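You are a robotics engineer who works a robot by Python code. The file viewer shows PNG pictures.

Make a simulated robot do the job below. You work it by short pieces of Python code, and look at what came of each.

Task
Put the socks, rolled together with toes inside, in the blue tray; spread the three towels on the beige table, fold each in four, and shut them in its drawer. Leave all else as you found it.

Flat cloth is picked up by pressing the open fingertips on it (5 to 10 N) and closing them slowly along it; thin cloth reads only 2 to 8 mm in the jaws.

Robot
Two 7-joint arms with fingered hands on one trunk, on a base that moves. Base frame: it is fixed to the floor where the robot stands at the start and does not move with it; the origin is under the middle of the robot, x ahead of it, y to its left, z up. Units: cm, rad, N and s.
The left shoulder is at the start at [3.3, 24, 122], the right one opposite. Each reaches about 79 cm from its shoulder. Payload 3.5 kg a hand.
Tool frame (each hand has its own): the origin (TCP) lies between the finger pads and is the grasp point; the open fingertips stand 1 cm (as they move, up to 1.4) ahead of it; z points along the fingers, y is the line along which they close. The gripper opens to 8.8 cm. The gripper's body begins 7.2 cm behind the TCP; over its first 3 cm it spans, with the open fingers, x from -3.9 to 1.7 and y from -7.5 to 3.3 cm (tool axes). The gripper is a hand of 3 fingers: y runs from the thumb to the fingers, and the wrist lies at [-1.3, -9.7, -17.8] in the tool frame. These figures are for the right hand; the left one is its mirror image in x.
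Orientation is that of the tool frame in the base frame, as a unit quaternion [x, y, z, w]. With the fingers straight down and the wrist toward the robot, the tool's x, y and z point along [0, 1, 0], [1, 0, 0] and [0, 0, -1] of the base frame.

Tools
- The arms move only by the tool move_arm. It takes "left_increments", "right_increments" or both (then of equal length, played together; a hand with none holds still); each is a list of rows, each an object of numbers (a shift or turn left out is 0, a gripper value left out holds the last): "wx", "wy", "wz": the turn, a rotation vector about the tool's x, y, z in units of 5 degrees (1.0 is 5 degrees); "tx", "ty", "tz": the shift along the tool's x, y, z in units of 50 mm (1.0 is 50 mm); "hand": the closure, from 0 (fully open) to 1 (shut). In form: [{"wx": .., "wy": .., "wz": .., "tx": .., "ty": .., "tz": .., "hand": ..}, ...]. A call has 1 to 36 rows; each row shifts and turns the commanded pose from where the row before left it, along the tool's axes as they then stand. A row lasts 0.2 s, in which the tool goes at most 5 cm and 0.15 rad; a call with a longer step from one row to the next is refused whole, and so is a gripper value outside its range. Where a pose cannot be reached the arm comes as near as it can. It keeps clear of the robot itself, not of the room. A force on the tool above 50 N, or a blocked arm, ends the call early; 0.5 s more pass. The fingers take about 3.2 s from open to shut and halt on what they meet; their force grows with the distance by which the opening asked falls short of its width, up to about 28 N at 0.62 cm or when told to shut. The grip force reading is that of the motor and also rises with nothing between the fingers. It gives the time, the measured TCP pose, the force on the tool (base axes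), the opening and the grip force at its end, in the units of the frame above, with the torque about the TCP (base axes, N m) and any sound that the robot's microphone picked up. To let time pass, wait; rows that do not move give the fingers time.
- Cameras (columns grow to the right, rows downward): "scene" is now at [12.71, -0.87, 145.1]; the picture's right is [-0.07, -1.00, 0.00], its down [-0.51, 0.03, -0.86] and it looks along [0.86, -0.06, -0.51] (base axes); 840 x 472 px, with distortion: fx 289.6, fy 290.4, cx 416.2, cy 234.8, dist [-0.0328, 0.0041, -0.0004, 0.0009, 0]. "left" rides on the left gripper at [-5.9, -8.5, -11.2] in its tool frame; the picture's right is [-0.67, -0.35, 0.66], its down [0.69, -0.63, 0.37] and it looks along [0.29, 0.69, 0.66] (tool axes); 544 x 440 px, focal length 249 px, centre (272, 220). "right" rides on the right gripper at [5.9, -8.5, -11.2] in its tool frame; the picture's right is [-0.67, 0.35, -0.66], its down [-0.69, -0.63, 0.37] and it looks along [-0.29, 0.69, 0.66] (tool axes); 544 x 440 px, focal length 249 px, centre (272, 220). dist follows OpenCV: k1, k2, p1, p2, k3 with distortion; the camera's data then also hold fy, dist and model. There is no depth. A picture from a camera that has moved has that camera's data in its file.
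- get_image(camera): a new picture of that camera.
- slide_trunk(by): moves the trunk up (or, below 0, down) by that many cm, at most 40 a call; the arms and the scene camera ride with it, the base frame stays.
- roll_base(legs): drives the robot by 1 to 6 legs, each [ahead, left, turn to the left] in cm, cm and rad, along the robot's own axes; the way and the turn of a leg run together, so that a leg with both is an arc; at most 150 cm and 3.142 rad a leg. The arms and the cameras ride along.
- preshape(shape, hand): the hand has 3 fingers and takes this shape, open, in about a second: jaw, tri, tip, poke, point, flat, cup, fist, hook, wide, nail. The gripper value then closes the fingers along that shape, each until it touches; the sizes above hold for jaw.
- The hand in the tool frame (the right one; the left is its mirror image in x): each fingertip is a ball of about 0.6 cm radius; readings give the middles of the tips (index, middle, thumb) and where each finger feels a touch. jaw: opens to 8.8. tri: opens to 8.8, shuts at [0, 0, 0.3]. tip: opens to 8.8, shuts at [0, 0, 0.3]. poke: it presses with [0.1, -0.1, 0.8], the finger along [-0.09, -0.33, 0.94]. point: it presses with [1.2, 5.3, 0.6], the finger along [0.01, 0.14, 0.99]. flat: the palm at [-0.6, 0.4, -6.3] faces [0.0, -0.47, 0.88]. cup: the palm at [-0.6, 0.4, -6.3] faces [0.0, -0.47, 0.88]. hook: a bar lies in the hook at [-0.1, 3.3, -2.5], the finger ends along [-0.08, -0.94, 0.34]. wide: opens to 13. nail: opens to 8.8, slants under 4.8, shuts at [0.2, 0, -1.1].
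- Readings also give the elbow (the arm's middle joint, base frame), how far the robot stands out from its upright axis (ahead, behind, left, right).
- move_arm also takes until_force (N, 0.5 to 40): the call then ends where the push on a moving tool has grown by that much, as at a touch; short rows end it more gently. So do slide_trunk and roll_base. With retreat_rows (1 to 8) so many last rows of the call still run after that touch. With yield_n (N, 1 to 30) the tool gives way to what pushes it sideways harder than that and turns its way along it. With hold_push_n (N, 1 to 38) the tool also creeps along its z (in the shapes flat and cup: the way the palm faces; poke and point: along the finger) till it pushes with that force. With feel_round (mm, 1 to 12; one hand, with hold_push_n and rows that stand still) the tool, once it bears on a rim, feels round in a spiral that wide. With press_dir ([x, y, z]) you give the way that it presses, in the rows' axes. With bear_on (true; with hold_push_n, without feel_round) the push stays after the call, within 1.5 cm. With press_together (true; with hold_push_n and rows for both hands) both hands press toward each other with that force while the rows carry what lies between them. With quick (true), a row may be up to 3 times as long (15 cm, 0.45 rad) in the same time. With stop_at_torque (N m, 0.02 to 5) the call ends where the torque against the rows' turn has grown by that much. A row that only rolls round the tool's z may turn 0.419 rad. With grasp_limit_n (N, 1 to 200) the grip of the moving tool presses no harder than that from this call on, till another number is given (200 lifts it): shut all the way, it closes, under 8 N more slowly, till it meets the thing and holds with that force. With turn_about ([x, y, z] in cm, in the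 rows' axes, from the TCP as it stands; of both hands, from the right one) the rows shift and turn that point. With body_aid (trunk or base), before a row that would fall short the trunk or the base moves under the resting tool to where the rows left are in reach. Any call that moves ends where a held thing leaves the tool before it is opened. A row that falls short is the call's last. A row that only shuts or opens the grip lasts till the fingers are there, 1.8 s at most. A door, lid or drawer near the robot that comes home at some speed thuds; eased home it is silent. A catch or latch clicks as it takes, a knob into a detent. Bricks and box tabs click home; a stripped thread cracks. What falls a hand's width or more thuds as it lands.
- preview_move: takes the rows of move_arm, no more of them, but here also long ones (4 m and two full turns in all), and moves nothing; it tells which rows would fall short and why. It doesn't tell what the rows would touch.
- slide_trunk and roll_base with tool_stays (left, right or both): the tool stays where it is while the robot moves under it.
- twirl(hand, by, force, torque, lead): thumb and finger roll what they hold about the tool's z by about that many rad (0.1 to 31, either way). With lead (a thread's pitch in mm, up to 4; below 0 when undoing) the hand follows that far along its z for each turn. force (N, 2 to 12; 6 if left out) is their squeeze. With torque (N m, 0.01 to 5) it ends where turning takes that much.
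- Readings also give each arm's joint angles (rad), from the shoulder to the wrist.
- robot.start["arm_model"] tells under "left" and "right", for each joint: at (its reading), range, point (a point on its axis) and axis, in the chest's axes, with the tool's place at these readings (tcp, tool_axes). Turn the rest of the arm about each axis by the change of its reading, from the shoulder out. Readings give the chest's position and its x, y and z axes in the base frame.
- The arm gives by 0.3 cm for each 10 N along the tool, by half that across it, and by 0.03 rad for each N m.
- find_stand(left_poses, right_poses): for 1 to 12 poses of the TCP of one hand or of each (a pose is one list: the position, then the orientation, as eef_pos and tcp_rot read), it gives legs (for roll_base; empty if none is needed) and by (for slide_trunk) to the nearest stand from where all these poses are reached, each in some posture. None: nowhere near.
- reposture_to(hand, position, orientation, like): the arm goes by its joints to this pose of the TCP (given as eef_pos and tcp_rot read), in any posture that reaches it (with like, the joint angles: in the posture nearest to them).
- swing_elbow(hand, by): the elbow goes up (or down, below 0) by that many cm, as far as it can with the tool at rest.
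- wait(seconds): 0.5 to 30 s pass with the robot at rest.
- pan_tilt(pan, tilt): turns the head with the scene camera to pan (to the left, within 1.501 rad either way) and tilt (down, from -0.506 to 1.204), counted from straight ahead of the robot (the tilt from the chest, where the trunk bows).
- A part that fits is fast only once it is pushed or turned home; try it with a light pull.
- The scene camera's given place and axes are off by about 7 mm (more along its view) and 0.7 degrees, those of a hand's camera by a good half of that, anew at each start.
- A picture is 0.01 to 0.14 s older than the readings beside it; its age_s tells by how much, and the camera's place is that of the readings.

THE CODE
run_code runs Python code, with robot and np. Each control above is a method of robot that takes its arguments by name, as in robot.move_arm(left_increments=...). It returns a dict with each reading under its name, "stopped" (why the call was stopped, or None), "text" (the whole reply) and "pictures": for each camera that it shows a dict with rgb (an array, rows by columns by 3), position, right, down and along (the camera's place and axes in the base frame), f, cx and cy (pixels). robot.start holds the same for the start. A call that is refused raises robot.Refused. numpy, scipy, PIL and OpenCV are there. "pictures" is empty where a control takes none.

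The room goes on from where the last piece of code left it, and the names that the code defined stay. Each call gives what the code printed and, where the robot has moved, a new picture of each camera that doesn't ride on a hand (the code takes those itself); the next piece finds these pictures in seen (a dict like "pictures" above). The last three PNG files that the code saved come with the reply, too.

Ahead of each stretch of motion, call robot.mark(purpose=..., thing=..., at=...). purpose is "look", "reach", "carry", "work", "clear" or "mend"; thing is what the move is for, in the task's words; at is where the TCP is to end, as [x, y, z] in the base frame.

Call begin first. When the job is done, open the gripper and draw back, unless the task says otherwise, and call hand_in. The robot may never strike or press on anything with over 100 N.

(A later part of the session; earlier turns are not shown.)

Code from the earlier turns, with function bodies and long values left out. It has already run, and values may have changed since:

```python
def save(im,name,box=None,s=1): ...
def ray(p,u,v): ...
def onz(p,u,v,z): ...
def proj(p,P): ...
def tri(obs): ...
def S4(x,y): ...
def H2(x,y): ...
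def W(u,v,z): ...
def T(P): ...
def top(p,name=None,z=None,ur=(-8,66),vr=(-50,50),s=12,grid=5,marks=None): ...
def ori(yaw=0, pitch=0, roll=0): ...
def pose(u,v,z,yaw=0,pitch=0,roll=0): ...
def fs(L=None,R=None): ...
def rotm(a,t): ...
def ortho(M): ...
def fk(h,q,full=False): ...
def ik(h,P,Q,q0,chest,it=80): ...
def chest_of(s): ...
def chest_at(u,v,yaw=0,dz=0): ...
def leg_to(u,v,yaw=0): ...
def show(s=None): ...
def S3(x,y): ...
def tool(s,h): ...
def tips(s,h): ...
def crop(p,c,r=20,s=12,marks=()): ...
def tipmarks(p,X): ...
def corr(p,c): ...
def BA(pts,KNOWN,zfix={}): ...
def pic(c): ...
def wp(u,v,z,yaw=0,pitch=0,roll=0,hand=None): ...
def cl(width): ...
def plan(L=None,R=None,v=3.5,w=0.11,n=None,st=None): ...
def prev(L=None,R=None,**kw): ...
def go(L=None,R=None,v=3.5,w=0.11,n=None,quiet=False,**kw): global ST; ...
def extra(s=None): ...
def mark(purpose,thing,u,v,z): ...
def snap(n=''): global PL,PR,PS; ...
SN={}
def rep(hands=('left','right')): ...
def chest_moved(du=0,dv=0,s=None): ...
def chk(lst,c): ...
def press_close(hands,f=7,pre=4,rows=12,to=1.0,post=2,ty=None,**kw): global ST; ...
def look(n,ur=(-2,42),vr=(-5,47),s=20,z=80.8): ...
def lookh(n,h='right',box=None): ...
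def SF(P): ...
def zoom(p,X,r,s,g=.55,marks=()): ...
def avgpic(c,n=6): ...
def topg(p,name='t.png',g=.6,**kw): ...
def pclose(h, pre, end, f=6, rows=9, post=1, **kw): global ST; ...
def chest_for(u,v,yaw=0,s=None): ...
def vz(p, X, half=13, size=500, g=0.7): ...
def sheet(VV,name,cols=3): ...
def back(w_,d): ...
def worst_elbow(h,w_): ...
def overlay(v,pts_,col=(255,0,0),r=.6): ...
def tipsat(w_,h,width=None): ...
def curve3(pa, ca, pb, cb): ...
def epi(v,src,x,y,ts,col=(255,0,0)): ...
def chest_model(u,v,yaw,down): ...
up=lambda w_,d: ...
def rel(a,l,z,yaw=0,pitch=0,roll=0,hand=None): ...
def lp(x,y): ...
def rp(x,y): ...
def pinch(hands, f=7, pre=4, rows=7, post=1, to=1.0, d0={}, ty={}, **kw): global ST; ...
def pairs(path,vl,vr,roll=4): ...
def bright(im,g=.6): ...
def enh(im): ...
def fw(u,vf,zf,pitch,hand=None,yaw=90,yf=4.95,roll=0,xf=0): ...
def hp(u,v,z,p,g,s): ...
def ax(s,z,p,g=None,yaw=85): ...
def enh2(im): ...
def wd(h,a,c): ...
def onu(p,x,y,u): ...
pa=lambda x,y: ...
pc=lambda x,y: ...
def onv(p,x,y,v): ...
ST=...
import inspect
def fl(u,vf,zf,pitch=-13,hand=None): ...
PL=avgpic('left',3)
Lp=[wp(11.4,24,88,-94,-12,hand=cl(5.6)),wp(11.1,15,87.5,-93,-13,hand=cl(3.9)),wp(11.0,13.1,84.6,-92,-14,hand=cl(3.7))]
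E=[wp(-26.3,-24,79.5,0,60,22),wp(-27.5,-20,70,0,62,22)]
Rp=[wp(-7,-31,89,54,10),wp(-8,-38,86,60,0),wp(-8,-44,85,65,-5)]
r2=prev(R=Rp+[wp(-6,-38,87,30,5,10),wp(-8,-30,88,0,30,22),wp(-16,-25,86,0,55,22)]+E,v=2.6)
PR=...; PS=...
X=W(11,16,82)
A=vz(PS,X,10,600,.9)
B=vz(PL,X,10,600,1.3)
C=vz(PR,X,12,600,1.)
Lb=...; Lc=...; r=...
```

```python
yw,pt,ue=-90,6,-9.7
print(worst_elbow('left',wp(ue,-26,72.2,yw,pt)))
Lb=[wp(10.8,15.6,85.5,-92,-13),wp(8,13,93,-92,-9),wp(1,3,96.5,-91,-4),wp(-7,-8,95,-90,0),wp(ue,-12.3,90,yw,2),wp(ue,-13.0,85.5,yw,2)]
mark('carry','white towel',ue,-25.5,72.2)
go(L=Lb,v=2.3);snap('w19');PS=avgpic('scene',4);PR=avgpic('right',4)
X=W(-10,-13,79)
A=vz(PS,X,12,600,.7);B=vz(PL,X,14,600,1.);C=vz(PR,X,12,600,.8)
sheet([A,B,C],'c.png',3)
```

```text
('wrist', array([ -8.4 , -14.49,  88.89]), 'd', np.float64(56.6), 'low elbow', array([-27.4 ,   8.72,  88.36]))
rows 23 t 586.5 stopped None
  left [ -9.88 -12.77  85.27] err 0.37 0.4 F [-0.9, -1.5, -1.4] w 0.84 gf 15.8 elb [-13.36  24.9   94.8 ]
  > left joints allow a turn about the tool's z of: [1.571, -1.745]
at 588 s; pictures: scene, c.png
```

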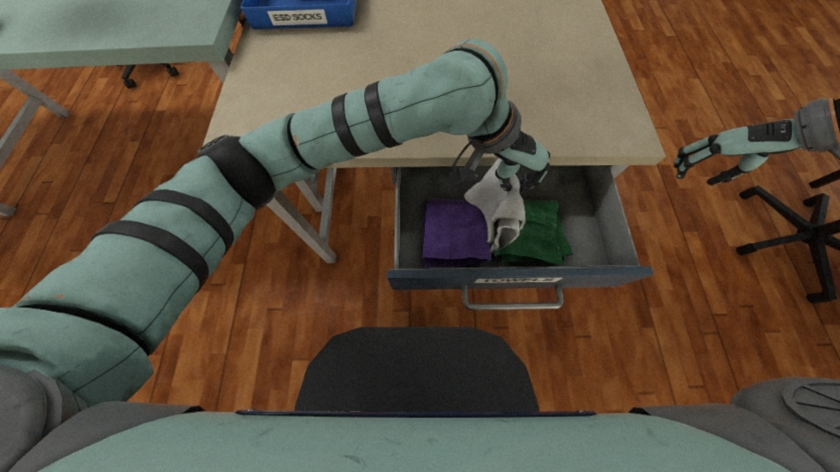

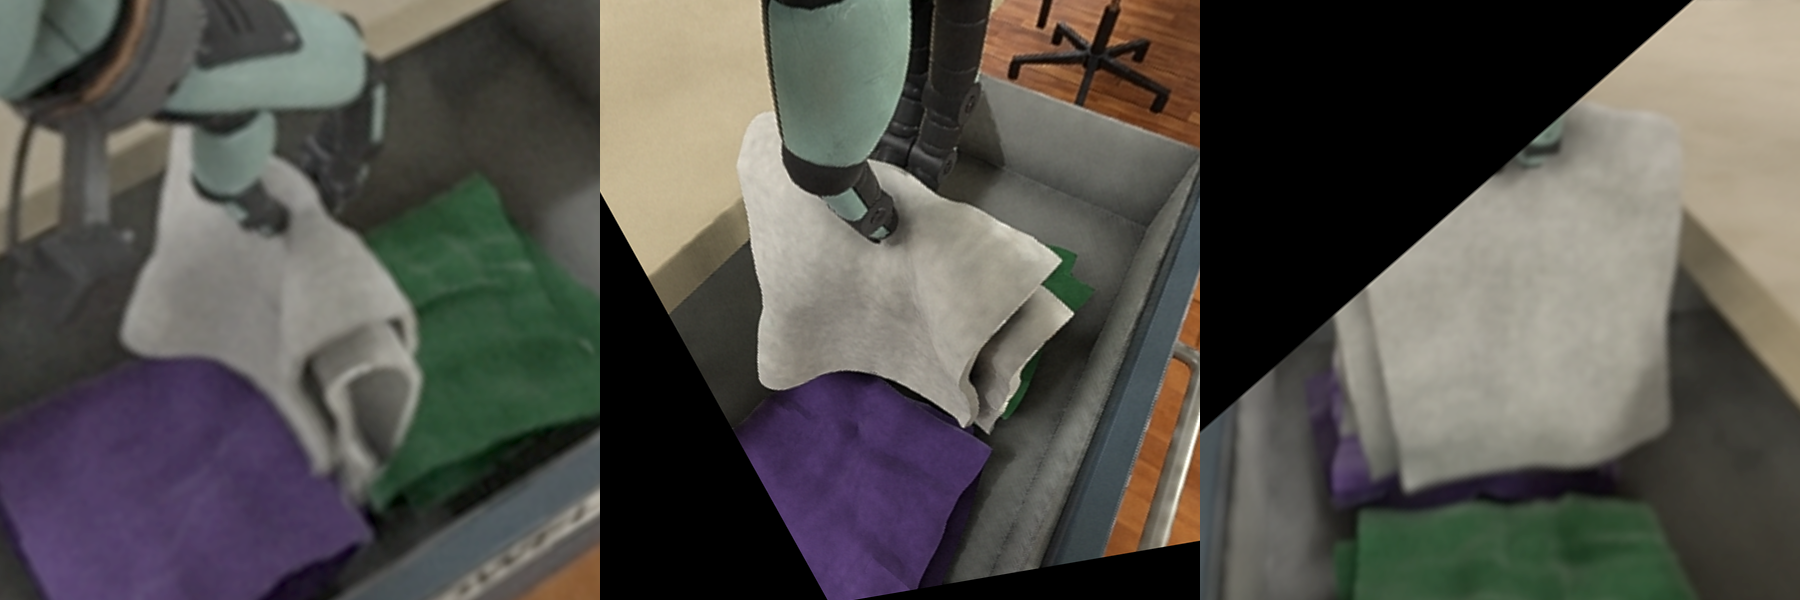

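```python
for nm,a,b in [('top corner',(322,475),(368,428)),('inner corner',(357,500),(390,432)),('far',(125,340),(165,385))]:
    Y,e=tri([(A,*a),(B,*b)]);print(nm,T(Y),e)
print(onv(C,205,490,-13),onv(C,175,480,-12.5),onv(C,468,430,-10))
Lc=[wp(ue,-15.5,83.2,yw,3),wp(ue,-19.3,81.5,yw,6),wp(ue,-23.3,78.5,yw,6),wp(ue,-25.6,75.2,yw,7),wp(ue,-26.3,72.4,yw,7)]
Ld=[wp(ue,-27.1,72.5,yw,7,hand=cl(3.0)),wp(ue,-27.2,76,yw,7),wp(-9,-20,86,yw,8)]
r=prev(L=Lc+Ld,v=1.4)
```

```text
top corner [-15.43 -10.57  75.21] [array([ 1.4, -1.5]), array([-0.5,  1.7])]
inner corner [-16.44 -11.66  73.23] [array([ 1.2, -1.4]), array([-0.4,  1.4])]
far [-5.87 -6.94 75.52] [array([ 1. , -0.1]), array([-0.8,  0.4])]
[-14.15 -13.    70.2 ] [-15.39 -12.5   70.53] [ -1.17 -10.    69.72]
31 rows: every row is in reach
left fingertips at the last pose, as now bent (base frame): [[58.9, -23.1, 85.9], [60.3, -23.4, 85.9], [59.7, -21.5, 85.8]]
at 588 s; pictures: scene
```

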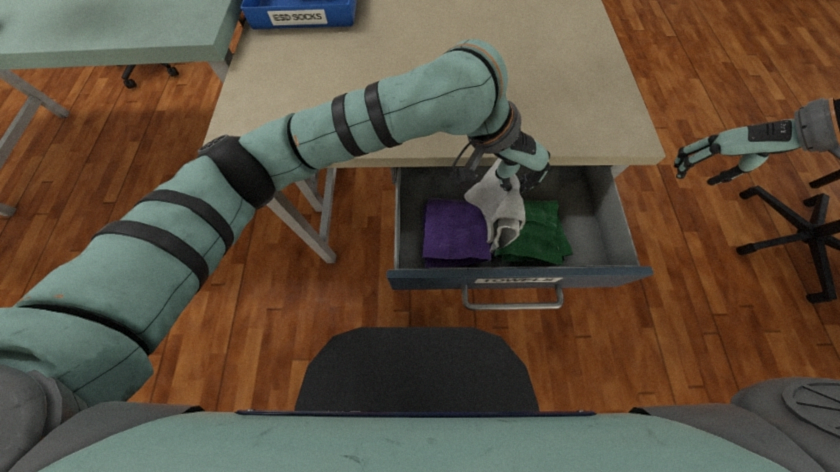

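```python
Lc=[wp(ue,-15.2,84.6,yw,3),wp(ue,-19.2,82.3,yw,6),wp(ue,-23.2,78.9,yw,6),wp(ue,-25.6,75.3,yw,7),wp(ue,-26.3,72.4,yw,7)]
r=prev(L=Lc,v=1.4)
if 'fall short' not in r['text']:
    go(L=Lc,v=1.4);snap('w20');PS=avgpic('scene',4);PR=avgpic('right',4)
    X=W(-10,-20,72)
    A=vz(PS,X,12,600,.7);B=vz(PL,X,14,600,1.);C=vz(PR,X,12,600,.8)
    sheet([A,B,C],'c.png',3)
```

```text
15 rows: every row is in reach
left fingertips at the last pose, as now bent (base frame): [[56.6, -29.0, 72.3], [57.9, -29.3, 72.2], [57.4, -27.4, 72.3]]
rows 15 t 591.6 stopped None
  left [ -9.64 -26.35  72.42] err 0.08 0.2 F [-2.9, -0.6, 0.9] w 0.72 gf 15.9 elb [-16.69  12.29  96.1 ]
  > left joints allow a turn about the tool's z of: [0.175, 0.0]
at 592 s; pictures: scene, c.png
```

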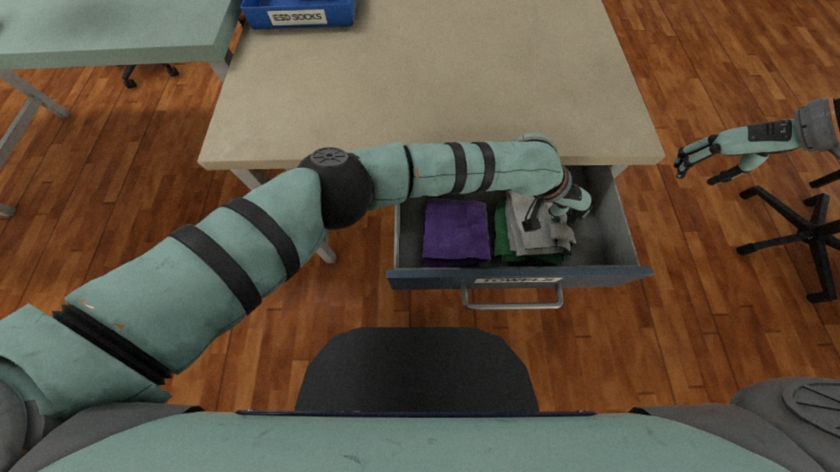

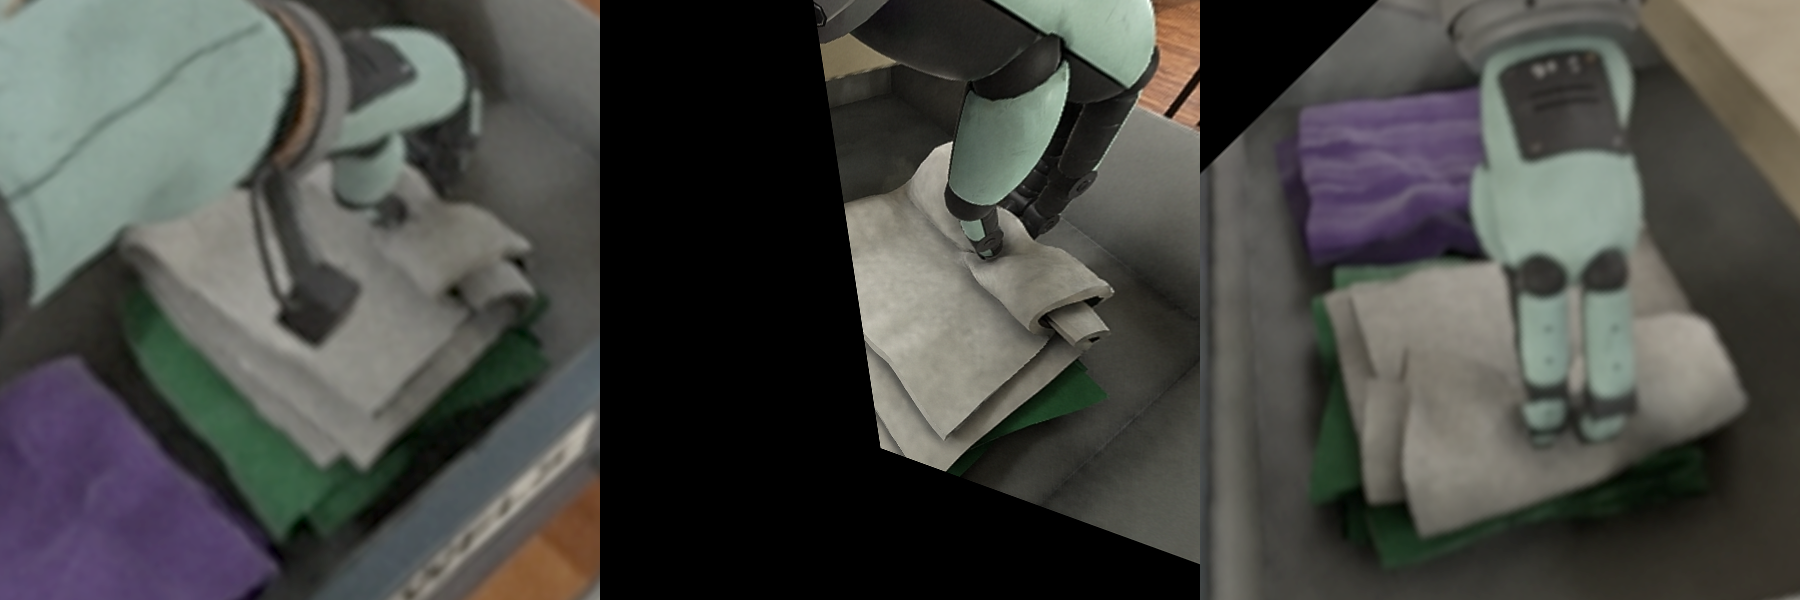

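```python
for pt,v1,v2 in [(8,-27.6,-28.4),(11,-27.8,-28.8),(14,-28,-29)]:
    Ld=[wp(-9.5,v1,72.6,-88,pt),wp(-9.5,v2,72.6,-88,pt,hand=cl(3.0)),wp(-9.5,v2,76.5,-88,pt),wp(-9,-20,87,-88,12)]
    r=prev(L=Ld,v=[.8,1,1.5,3])
```

```text
14 rows: every row is in reach
left fingertips at the last pose, as now bent (base frame): [[58.6, -23.1, 86.9], [60.1, -23.3, 86.9], [59.5, -21.4, 86.8]]
15 rows: every row is in reach
left fingertips at the last pose, as now bent (base frame): [[58.6, -23.1, 86.8], [60.1, -23.3, 86.9], [59.5, -21.4, 86.7]]
15 rows: every row is in reach
left fingertips at the last pose, as now bent (base frame): [[58.7, -23.1, 86.9], [60.1, -23.3, 86.9], [59.6, -21.4, 86.8]]
at 592 s; pictures: scene
```

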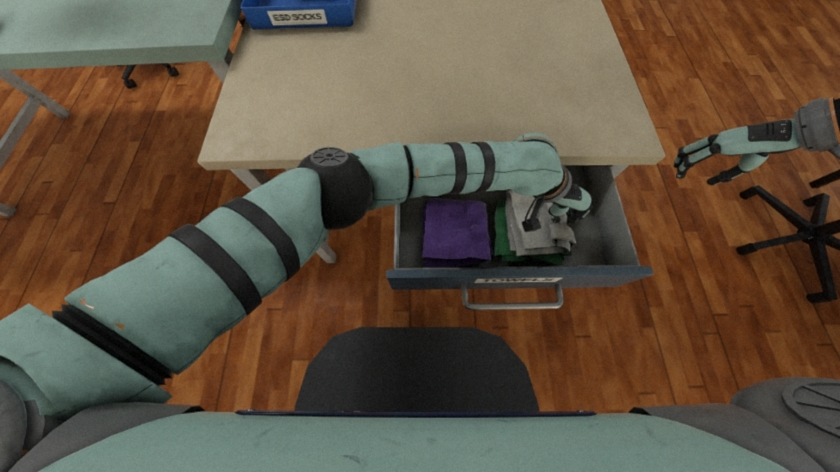

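```python
pt=8
Ld=[wp(-9.5,-27.8,72.6,-88,pt),wp(-9.5,-28.6,72.6,-88,pt,hand=cl(3.0)),wp(-9.5,-28.4,76.5,-88,pt),wp(-8.5,-17,87,-86,12)]
r=prev(L=Ld,v=[.8,1,1.5,3])
if 'fall short' not in r['text']:
    mark('clear','white towel',-8.5,-17,87)
    go(L=Ld,v=[.8,1,1.5,3]);snap('w21');PS=avgpic('scene',6);PR=avgpic('right',6)
    X=W(-10,-22,72)
    A=vz(PS,X,12,600,.7);B=vz(PL,X,12,600,1.);C=vz(PR,X,12,600,.8)
    sheet([A,B,C],'c.png',3)
```

```text
15 rows: every row is in reach
left fingertips at the last pose, as now bent (base frame): [[59.9, -20.3, 86.8], [61.4, -20.5, 86.9], [60.8, -18.7, 86.7]]
rows 15 t 595.4 stopped None
  left [ -8.52 -16.92  86.95] err 0.1 0.3 F [-0.2, -2.1, -1.6] w 2.81 gf 0.0 elb [-10.3   24.69 108.3 ]
  > left joints allow a turn about the tool's z of: [0.0, 0.0]
at 595 s; pictures: scene, c.png
```

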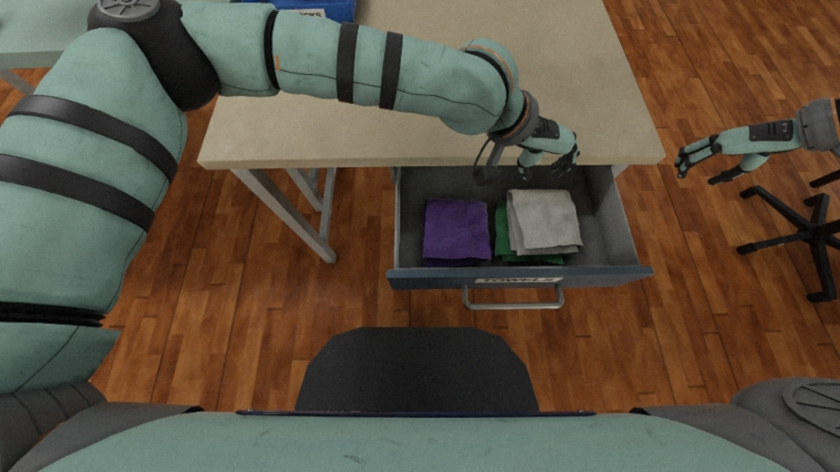

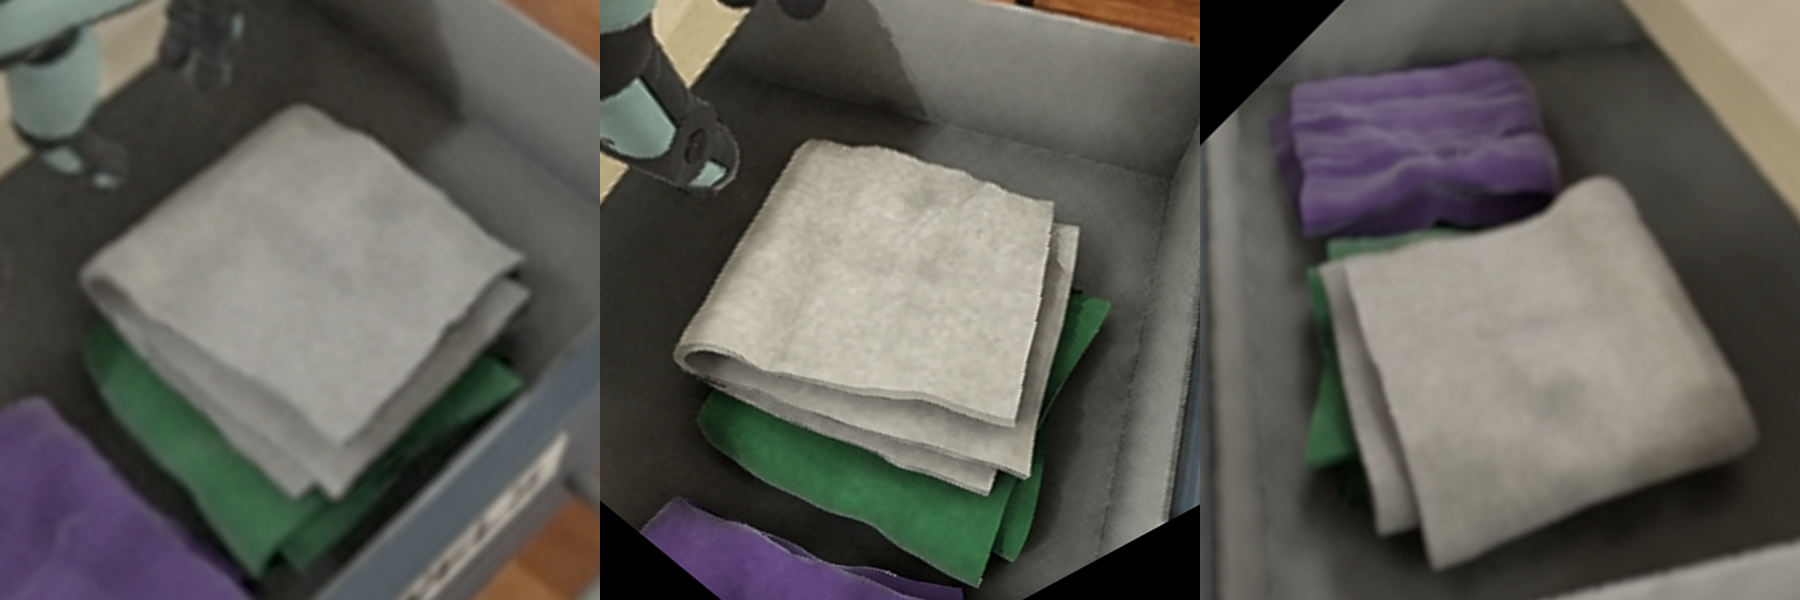

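```python
for nm,a,b,c in [('ring',(92,265),(90,345),(410,182)),('far spine',(300,103),(210,140),None),('L1',(343,442),(415,425),(145,262)),('L2',(335,495),(430,475),(118,270)),('near spine',(523,260),(452,202),(235,568))]:
    o=[(A,*a),(B,*b)]+([(C,*c)] if c else [])
    Y,e=tri(o);print(nm,T(Y),e)
Lq=[wp(-7,-6,90,-78,12),wp(-6,10,92,-60,14),wp(-6,22,92,-45,16),wp(-6,27,92,-35,18,hand=0.)]
Rq=[wp(-6,-38,87,30,5,10),wp(-8,-30,88,0,30,22),wp(-16,-25,86,0,55,22),wp(-27,-23.5,80,0,60,22,hand=cl(3.4))]
r=prev(L=Lq,R=Rq,v=3.)
r=prev(R=Rq+[wp(-28.2,-21,73,0,62,22),wp(-27.8,-19.5,69.6,0,62,22),wp(-25.3,-19.4,69.5,0,62,22),wp(-2.1,-19.4,69.6,0,62,22)],v=3.)
print(ST.get('text','')[-900:])
```

```text
ring [ -3.61 -16.89  73.16] [array([1.7, 3.4]), array([-1.7, -2.1]), array([ 1.1, -0.7])]
far spine [ -2.72 -29.66  71.44] [array([0.3, 0.5]), array([-0.4, -0.3])]
L1 [-15.69 -18.33  72.14] [array([-1.5,  3. ]), array([ 0.7, -3.5]), array([ 0.4, -0. ])]
L2 [-16.72 -17.07  70.96] [array([2.9, 2.6]), array([ 0.3, -0.4]), array([ 3.3, -1.5])]
near spine [-14.49 -31.48  69.27] [array([ 5.6, -0.2]), array([-1.3,  2.3]), array([ 3.9, -3.4])]
27 rows: every row is in reach
left fingertips at the last pose, as now bent (base frame): [[75.5, 20.5, 92.2], [76.6, 21.5, 92.3], [73.2, 24.0, 91.0]]
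right fingertips at the last pose, as now bent (base frame): [[42.5, -20.6, 81.9], [42.6, -22.1, 81.6], [40.3, -20.5, 77.8]]
33 rows: every row is in reach
right fingertips at the last pose, as now bent (base frame): [[67.5, -23.2, 71.5], [67.6, -24.7, 71.3], [65.4, -23.1, 67.4]]
18, 0.46], [0.96, 2.05, 0.32], [-0.01, -2.27, 0.34]]
left_joint angles: [1.792, 0.421, -1.48, 1.655, 1.541, -0.604, 0.379]
left_elbow: [69.9, 21.3, 108.3]
right_eef_pos: [54.21, -45.69, 84.96]
right_tcp_rot: [0.343, 0.938, -0.039, -0.015]
right_contact_force: [1.4, 0.2, -0.9]
right_wrist_torque: [-0.06, 0.17, 0.2]
right_width: 3.15
right_finger_force: 0.0
right_shape: jaw
right_fingertips: [[0.5, 2.34, 0.33], [-1.1, 2.33, 0.32], [-0.04, -2.33, 0.24]]
right_joint angles: [0.7, 1.852, -0.834, 1.642, 2.758, -1.169, -1.066]
right_elbow: [24.2, -43.6, 113.9]
left joints allow a turn about the tool's z of: [0.0, 0.0]
trunk travel left (down, up): [-15.8, 29.7]
robot x, y, heading: [25.22, 11.45, -0.282]
stands out: [48.0, 26.0, 30.0, 61.0]
chest position: [29.09, 9.71, 107.46]
chest axes: [[0.9352, -0.265, -0.235], [0.2732, 0.962, 0.0022], [0.2255, -0.0663, 0.972]]
head pan, tilt: [0.0, 0.948]
at 595 s; pictures: scene
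```

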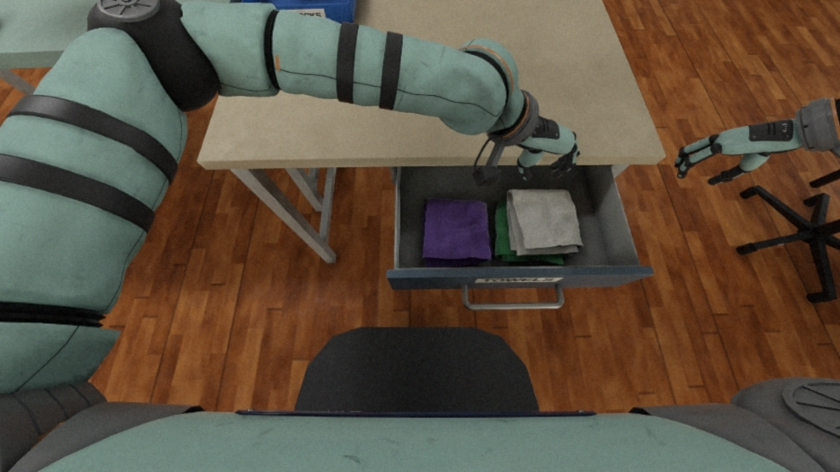

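```python
Lq=[wp(-7,-6,90,-78,12),wp(-6,10,92,-60,14,hand=cl(4.5)),wp(-7,22,93,-45,16,hand=cl(7)),wp(-9,28,94,-35,18,hand=0.),wp(-10,29.5,94,-32,18),wp(-10,30,94,-31,18)]
Rq=[wp(-6,-38,87,30,5,10),wp(-8,-30,88,0,30,22),wp(-16,-25,86,0,55,22),wp(-27,-23,80.5,0,60,22,hand=cl(3.6)),wp(-28.3,-20.3,73,0,62,22),wp(-27.6,-19.5,69.7,0,62,22)]
r=prev(L=Lq,R=Rq,v=[3,3,3,3,2.5,1.6])
if 'fall short' not in r['text']:
    mark('reach','drawer',-27.6,-19.5,69.7)
    go(L=Lq,R=Rq,v=[3,3,3,3,2.5,1.6],grasp_limit_n=200);snap('c0');print([T(t) for t in tips(ST,'right')])
    A=vz(PS,W(-26,-18,70),12,700,.7);C=vz(PR,W(-26,-19,70),10,700,.7)
    sheet([A,C],'c.png',2)
```

```text
26 rows: left hand would fall short: row 23 (row 23: joint 4, 7 at its end (1 is at the shoulder); short by 0.5 cm and 0.017 rad; another posture of the arm reaches the last pose; with body_aid the robot looks for a place from which the rows are in reach)
left fingertips at the last pose, as now bent (base frame): [[72.6, 24.5, 94.2], [73.7, 25.6, 94.3], [70.1, 27.8, 93.0]]
right fingertips at the last pose, as now bent (base frame): [[42.9, -16.6, 71.6], [43.0, -18.1, 71.4], [40.8, -16.6, 67.5]]
at 595 s; pictures: scene
```

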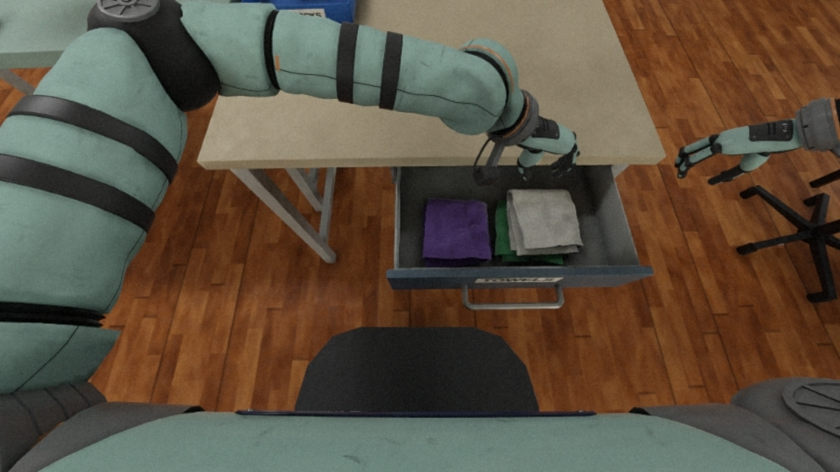

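```python
Lq=[wp(-7,-6,90,-78,12),wp(-6,10,92,-62,13,hand=cl(4.5)),wp(-6,22,92,-52,14,hand=cl(7)),wp(-6,28,92,-46,14,hand=0.),wp(-6,29.5,92,-45,14),wp(-6,30,92,-45,14)]
r=prev(L=Lq,R=Rq,v=[3,3,3,3,2.5,1.6])
if 'fall short' not in r['text']:
    mark('reach','drawer',-27.6,-19.5,69.7)
    go(L=Lq,R=Rq,v=[3,3,3,3,2.5,1.6],grasp_limit_n=200);snap('c0');print([T(t) for t in tips(ST,'right')])
    A=vz(PS,W(-26,-18,70),12,700,.7);C=vz(PR,W(-26,-19,70),10,700,.7)
    sheet([A,C],'c.png',2)
```

```text
26 rows: every row is in reach
left fingertips at the last pose, as now bent (base frame): [[75.9, 23.2, 92.0], [77.2, 24.0, 92.1], [74.3, 27.1, 91.1]]
right fingertips at the last pose, as now bent (base frame): [[42.9, -16.6, 71.6], [43.0, -18.1, 71.4], [40.8, -16.6, 67.5]]
rows 26 t 601.6 stopped None
  left [-6.13 30.02 91.95] err 0.14 0.5 F [-1.1, -0.7, -0.9] w 8.47 gf 0.1 elb [-37.75  55.28 116.8 ]
  right [-27.64 -19.59  69.62] err 0.13 0.4 F [-2.4, 2.6, 3.5] w 3.46 gf 0.0 elb [-37.28 -45.19  89.4 ]
  > left joints allow a turn about the tool's z of: [0.0, 0.0]
  > right joints allow a turn about the tool's z of: [2.094, -2.269]
[array([-26.46, -18.93,  71.65]), array([-25.98, -20.43,  71.38]), array([-28.6 , -19.53,  67.27])]
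at 602 s; pictures: scene, c.png
```

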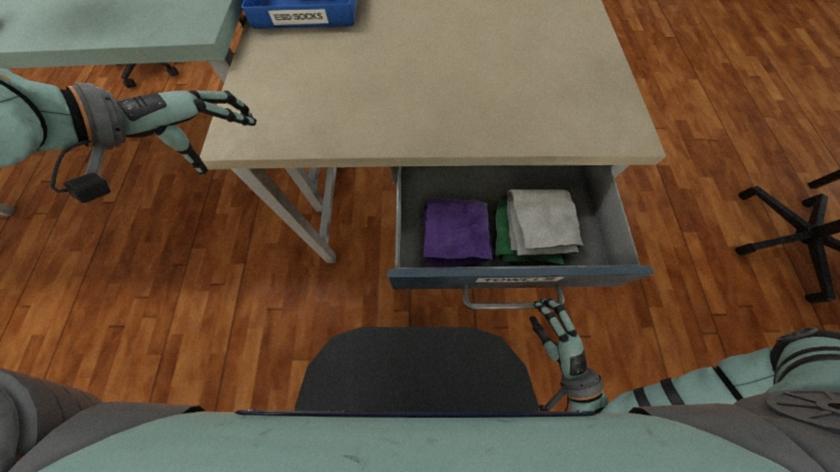

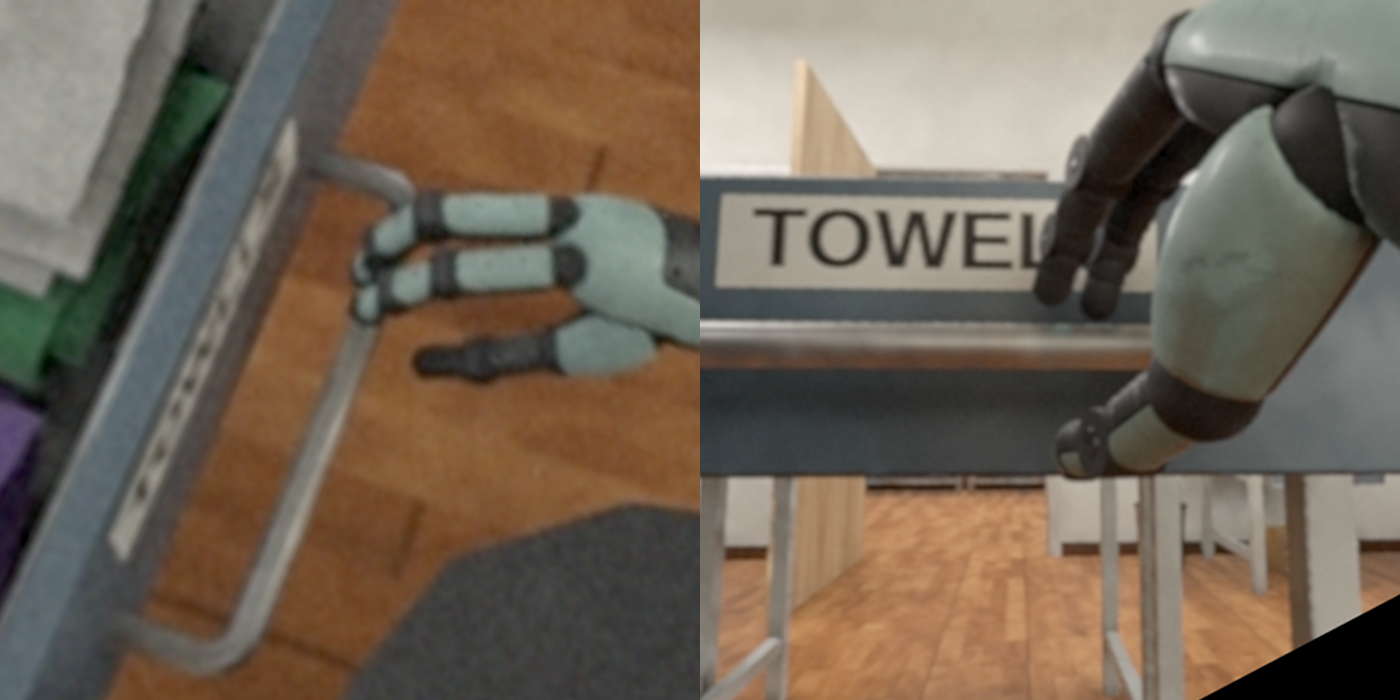

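```python
mark('work','drawer',-0.6,-19.4,69.7)
Rq=[wp(-25.1,-19.45,69.7,0,62,22,hand=cl(2.2)),wp(-24.3,-19.4,69.7,0,62,22,hand=1.0),wp(-4.5,-19.4,69.7,0,62,22)]
r=prev(R=Rq+[wp(0.2,-19.4,69.7,0,62,22)],v=[1.,1.,1.7,1])
if 'fall short' not in r['text']:
    go(R=Rq,v=[1.,1.,1.7]);snap('c1');print([T(t) for t in tips(ST,'right')])
    A=vz(PS,W(-4,-15,74),26,700,.7);C=vz(PR,W(-4,-17,72),12,700,.7)
    sheet([A,C],'c.png',2)
```

```text
23 rows: every row is in reach
right fingertips at the last pose, as now bent (base frame): [[69.8, -23.6, 71.8], [70.0, -25.1, 71.6], [67.7, -23.5, 67.4]]
rows 19 t 605.8 stopped None
  right [ -5.   -19.43  69.43] err 0.57 0.7 F [-18.2, 4.7, -5.5] w 0.15 gf 27.4 elb [-22.58 -40.17  94.1 ]
  > right_touch: [-, [-0.93, 1.28, -0.16], [0.16, -1.38, -2.95]]
  > right joints allow a turn about the tool's z of: [2.269, -2.618]
[array([ -5.13, -18.97,  69.32]), array([ -5.03, -20.25,  69.07]), array([ -5.21, -19.43,  68.95])]
at 606 s; pictures: scene, c.png
```

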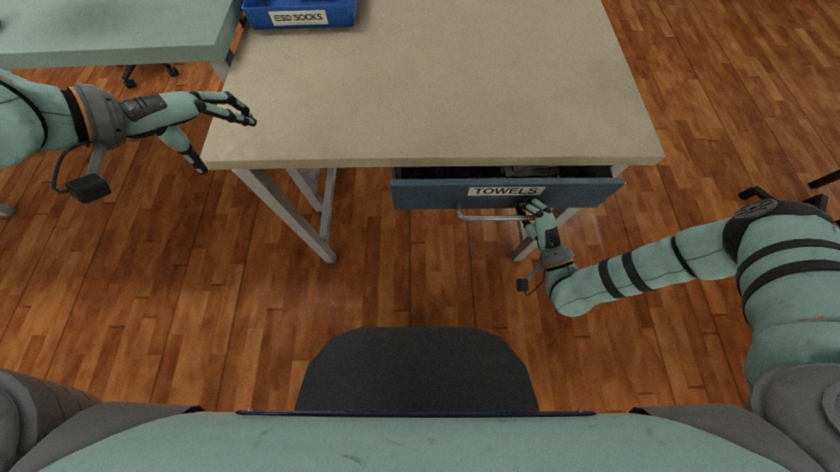

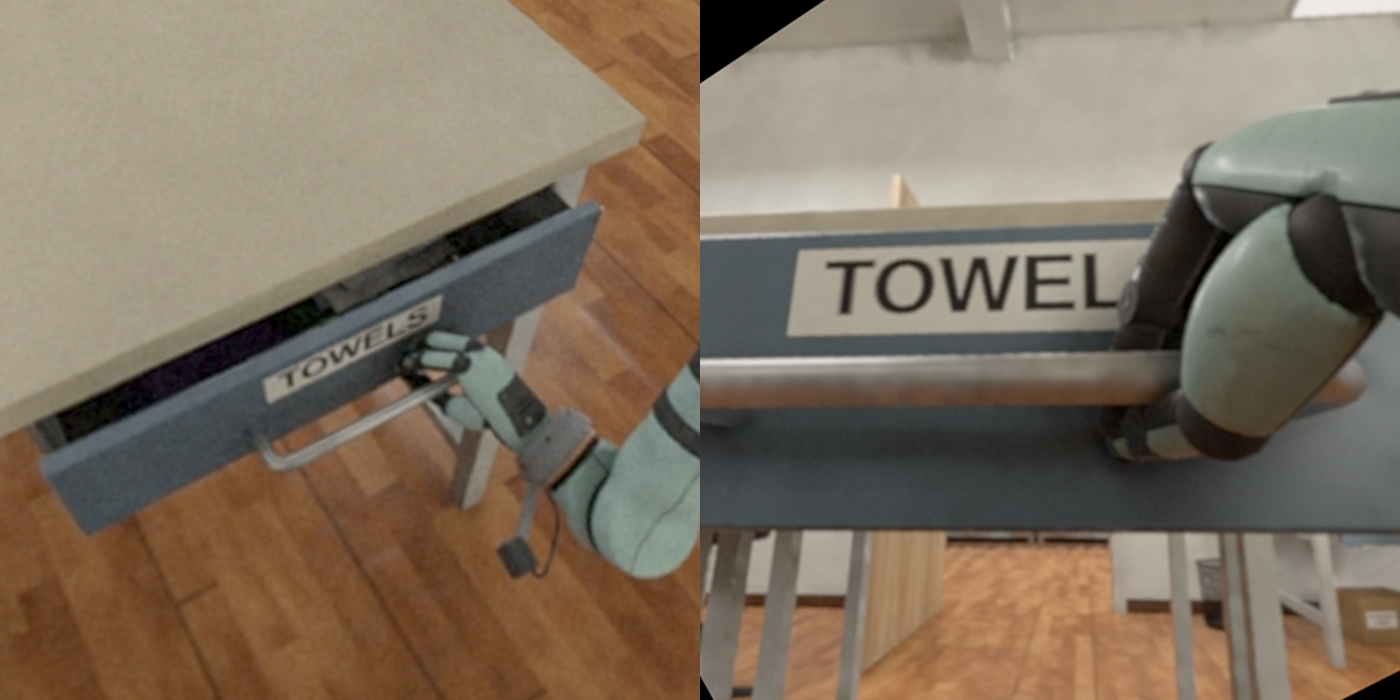

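```python
p=T(ST['right_eef_pos'])
go(R=[wp(p[0]+5.8,p[1]+0.1,p[2]-0.1,0,62,22)],v=0.45,until_force=11);snap('c2');print([T(t) for t in tips(ST,'right')]);print(ST['text'][:400])
PS=avgpic('scene',4)
A=vz(PS,W(0,-15,74),26,700,.7);C=vz(PR,W(0,-17,73),12,700,.7)
sheet([A,C],'c.png',2)
```

```text
rows 13 t 608.9 stopped stopped in row 13 (right hand): the force on the tool changed by as much as was asked; the commanded pose now lies on the row's line, as far along as the tool got
  right [  0.02 -19.38  69.28] err 0.78 0.3 F [-8.2, 1.2, 2.8] w 0.11 gf 28.1 elb [-21.12 -39.05  94.5 ]
  > right_touch: [-, [-0.87, 1.43, -0.22], [0.04, -1.3, -2.92]]
  > right joints allow a turn about the tool's z of: [2.094, -2.618]
  > heard: thud
  > stopped in row 13 (right hand): the force on the tool changed by as much as was asked; the commanded pose now lies on the row's line, as far along as the tool got
[array([ -0.09, -18.92,  69.26]), array([  0.09, -20.18,  68.97]), array([ -0.18, -19.44,  68.77])]
time_s: 608.9
left_eef_pos: [75.31, 25.28, 91.9]
left_tcp_rot: [0.959, 0.256, 0.028, 0.119]
left_contact_force: [0.3, -0.3, -0.6]
left_wrist_torque: [-0.05, -0.07, 0.04]
left_width: 8.47
left_finger_force: 0.0
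left_shape: jaw
left_fingertips: [[-0.56, 4.78, 0.3], [1.04, 4.91, 0.29], [-0.01, -4.96, 0.09]]
left_joint angles: [1.539, 1.958, -1.529, 2.309, 2.035, -0.384, -0.213]
left_elbow: [51.3, 58.
at 609 s; pictures: scene, c.png
```

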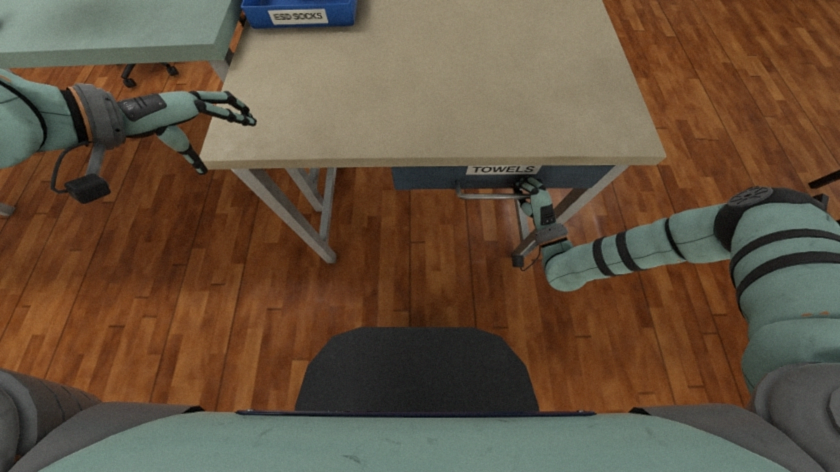

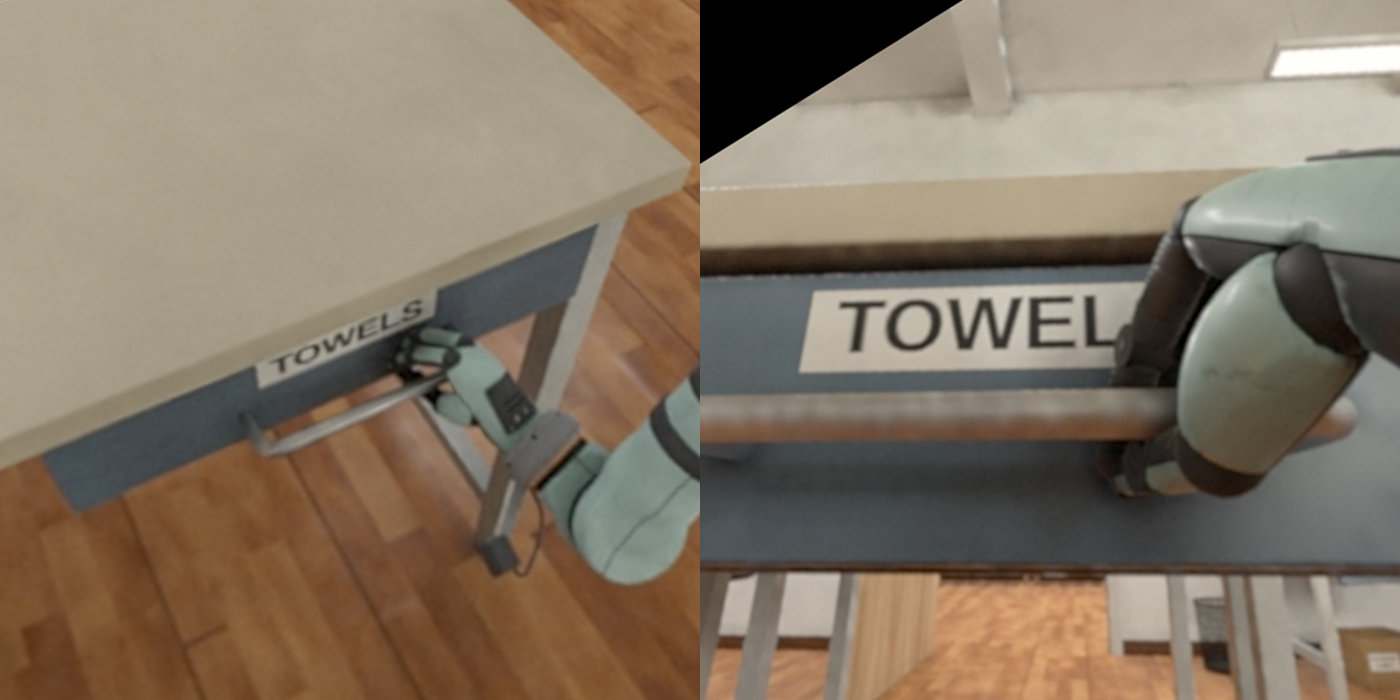

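```python
Rq=[wp(-2.0,-19.4,69.7,0,62,22,hand=cl(3.2)),wp(-3.2,-19.5,69.8,0,62,22,hand=cl(5.6)),wp(-9,-21,70.2,0,62,22,hand=cl(7.5)),wp(-17,-26,73,0,62,22,hand=0.)]
r=prev(R=Rq,v=[1,1,2,3])
if 'fall short' not in r['text']:
    mark('clear','drawer',-17,-26,73)
    go(R=Rq,v=[1,1,2,3]);snap('end');PS=avgpic('scene',6);PL=avgpic('left',4);PR=avgpic('right',4)
    VV=[vz(PS,W(0,-15,72),24,600,.7),vz(PR,W(0,-15,72),24,600,.7),vz(PL,W(48,29,84),16,600,.8)]
    sheet(VV,'c.png',3)
    for k in ('d0','d1','g_f2g'):
        print(k,SN[k][3]['time_s'])
    ps=SN['g_f2g'][0]
    sheet([vz(ps,W(0,-15,72),24,600,.7),vz(PS,W(0,-15,72),24,600,.7)],'b.png',2)
```

```text
17 rows: every row is in reach
right fingertips at the last pose, as now bent (base frame): [[50.4, -25.3, 73.4], [50.3, -26.6, 73.2], [50.3, -25.9, 73.0]]
rows 17 t 612.7 stopped None
  right [-16.74 -25.95  73.47] err 0.54 0.8 F [-2.8, 0.6, 4.6] w 8.28 gf 0.1 elb [-30.95 -47.51  97.7 ]
  > right joints allow a turn about the tool's z of: [1.92, -2.618]
d0 402.2
d1 408.4
g_f2g 399.8
at 613 s; pictures: scene, c.png, b.png
```

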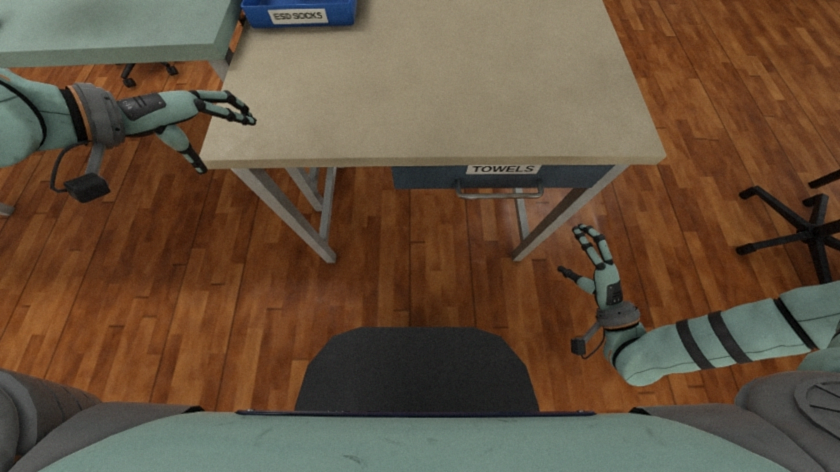

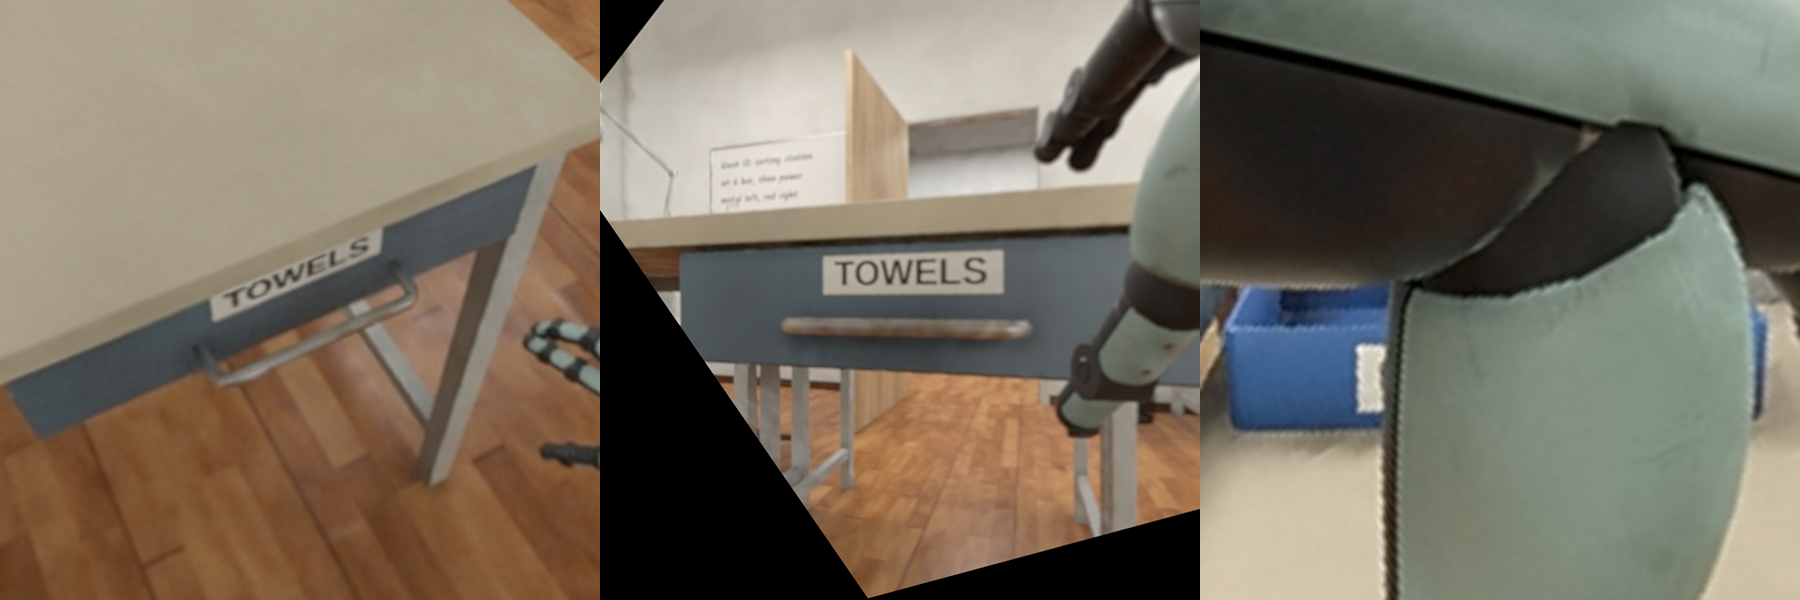

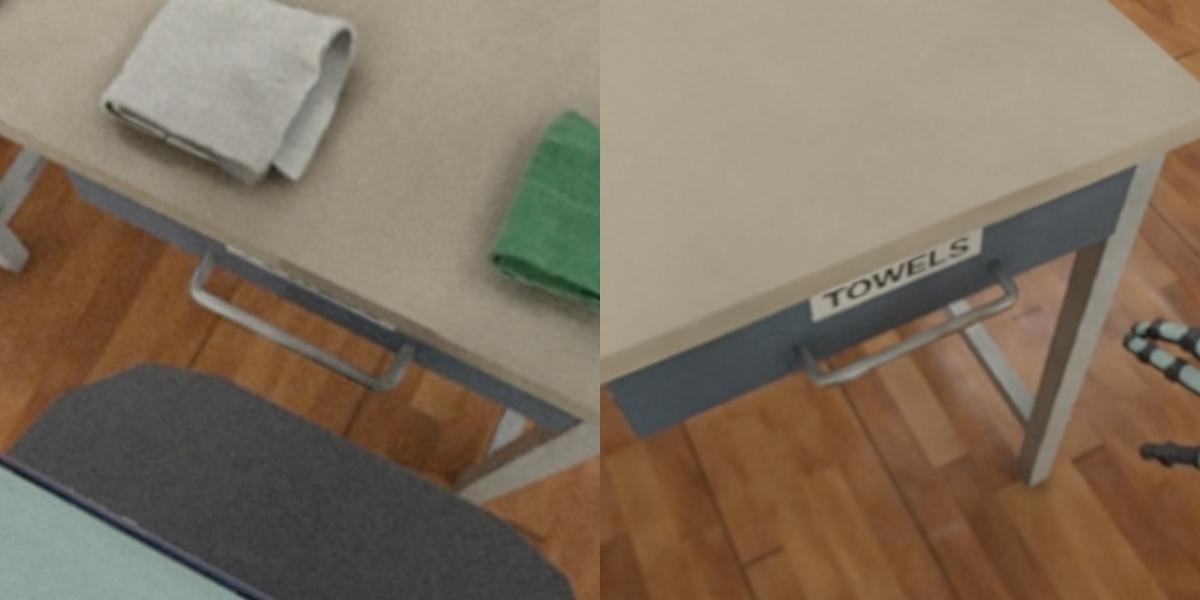

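```python
ps=SN['d0'][0];X=W(-1,-15,71)
a=vz(ps,X,14,600,.7);b=vz(PS,X,14,600,.7)
print(T(ps['position']),T(PS['position']))
c=vz(SN['w8'][2],W(48,29,84),14,600,.7)
sheet([a,b,c],'c.png',3)
save(bright(PL['rgb'],.8),'b.png',s=1.6)
```

```text
[-40.43   2.5  139.29] [-33.39   2.65 124.89]
at 613 s; pictures: c.png, b.png
```

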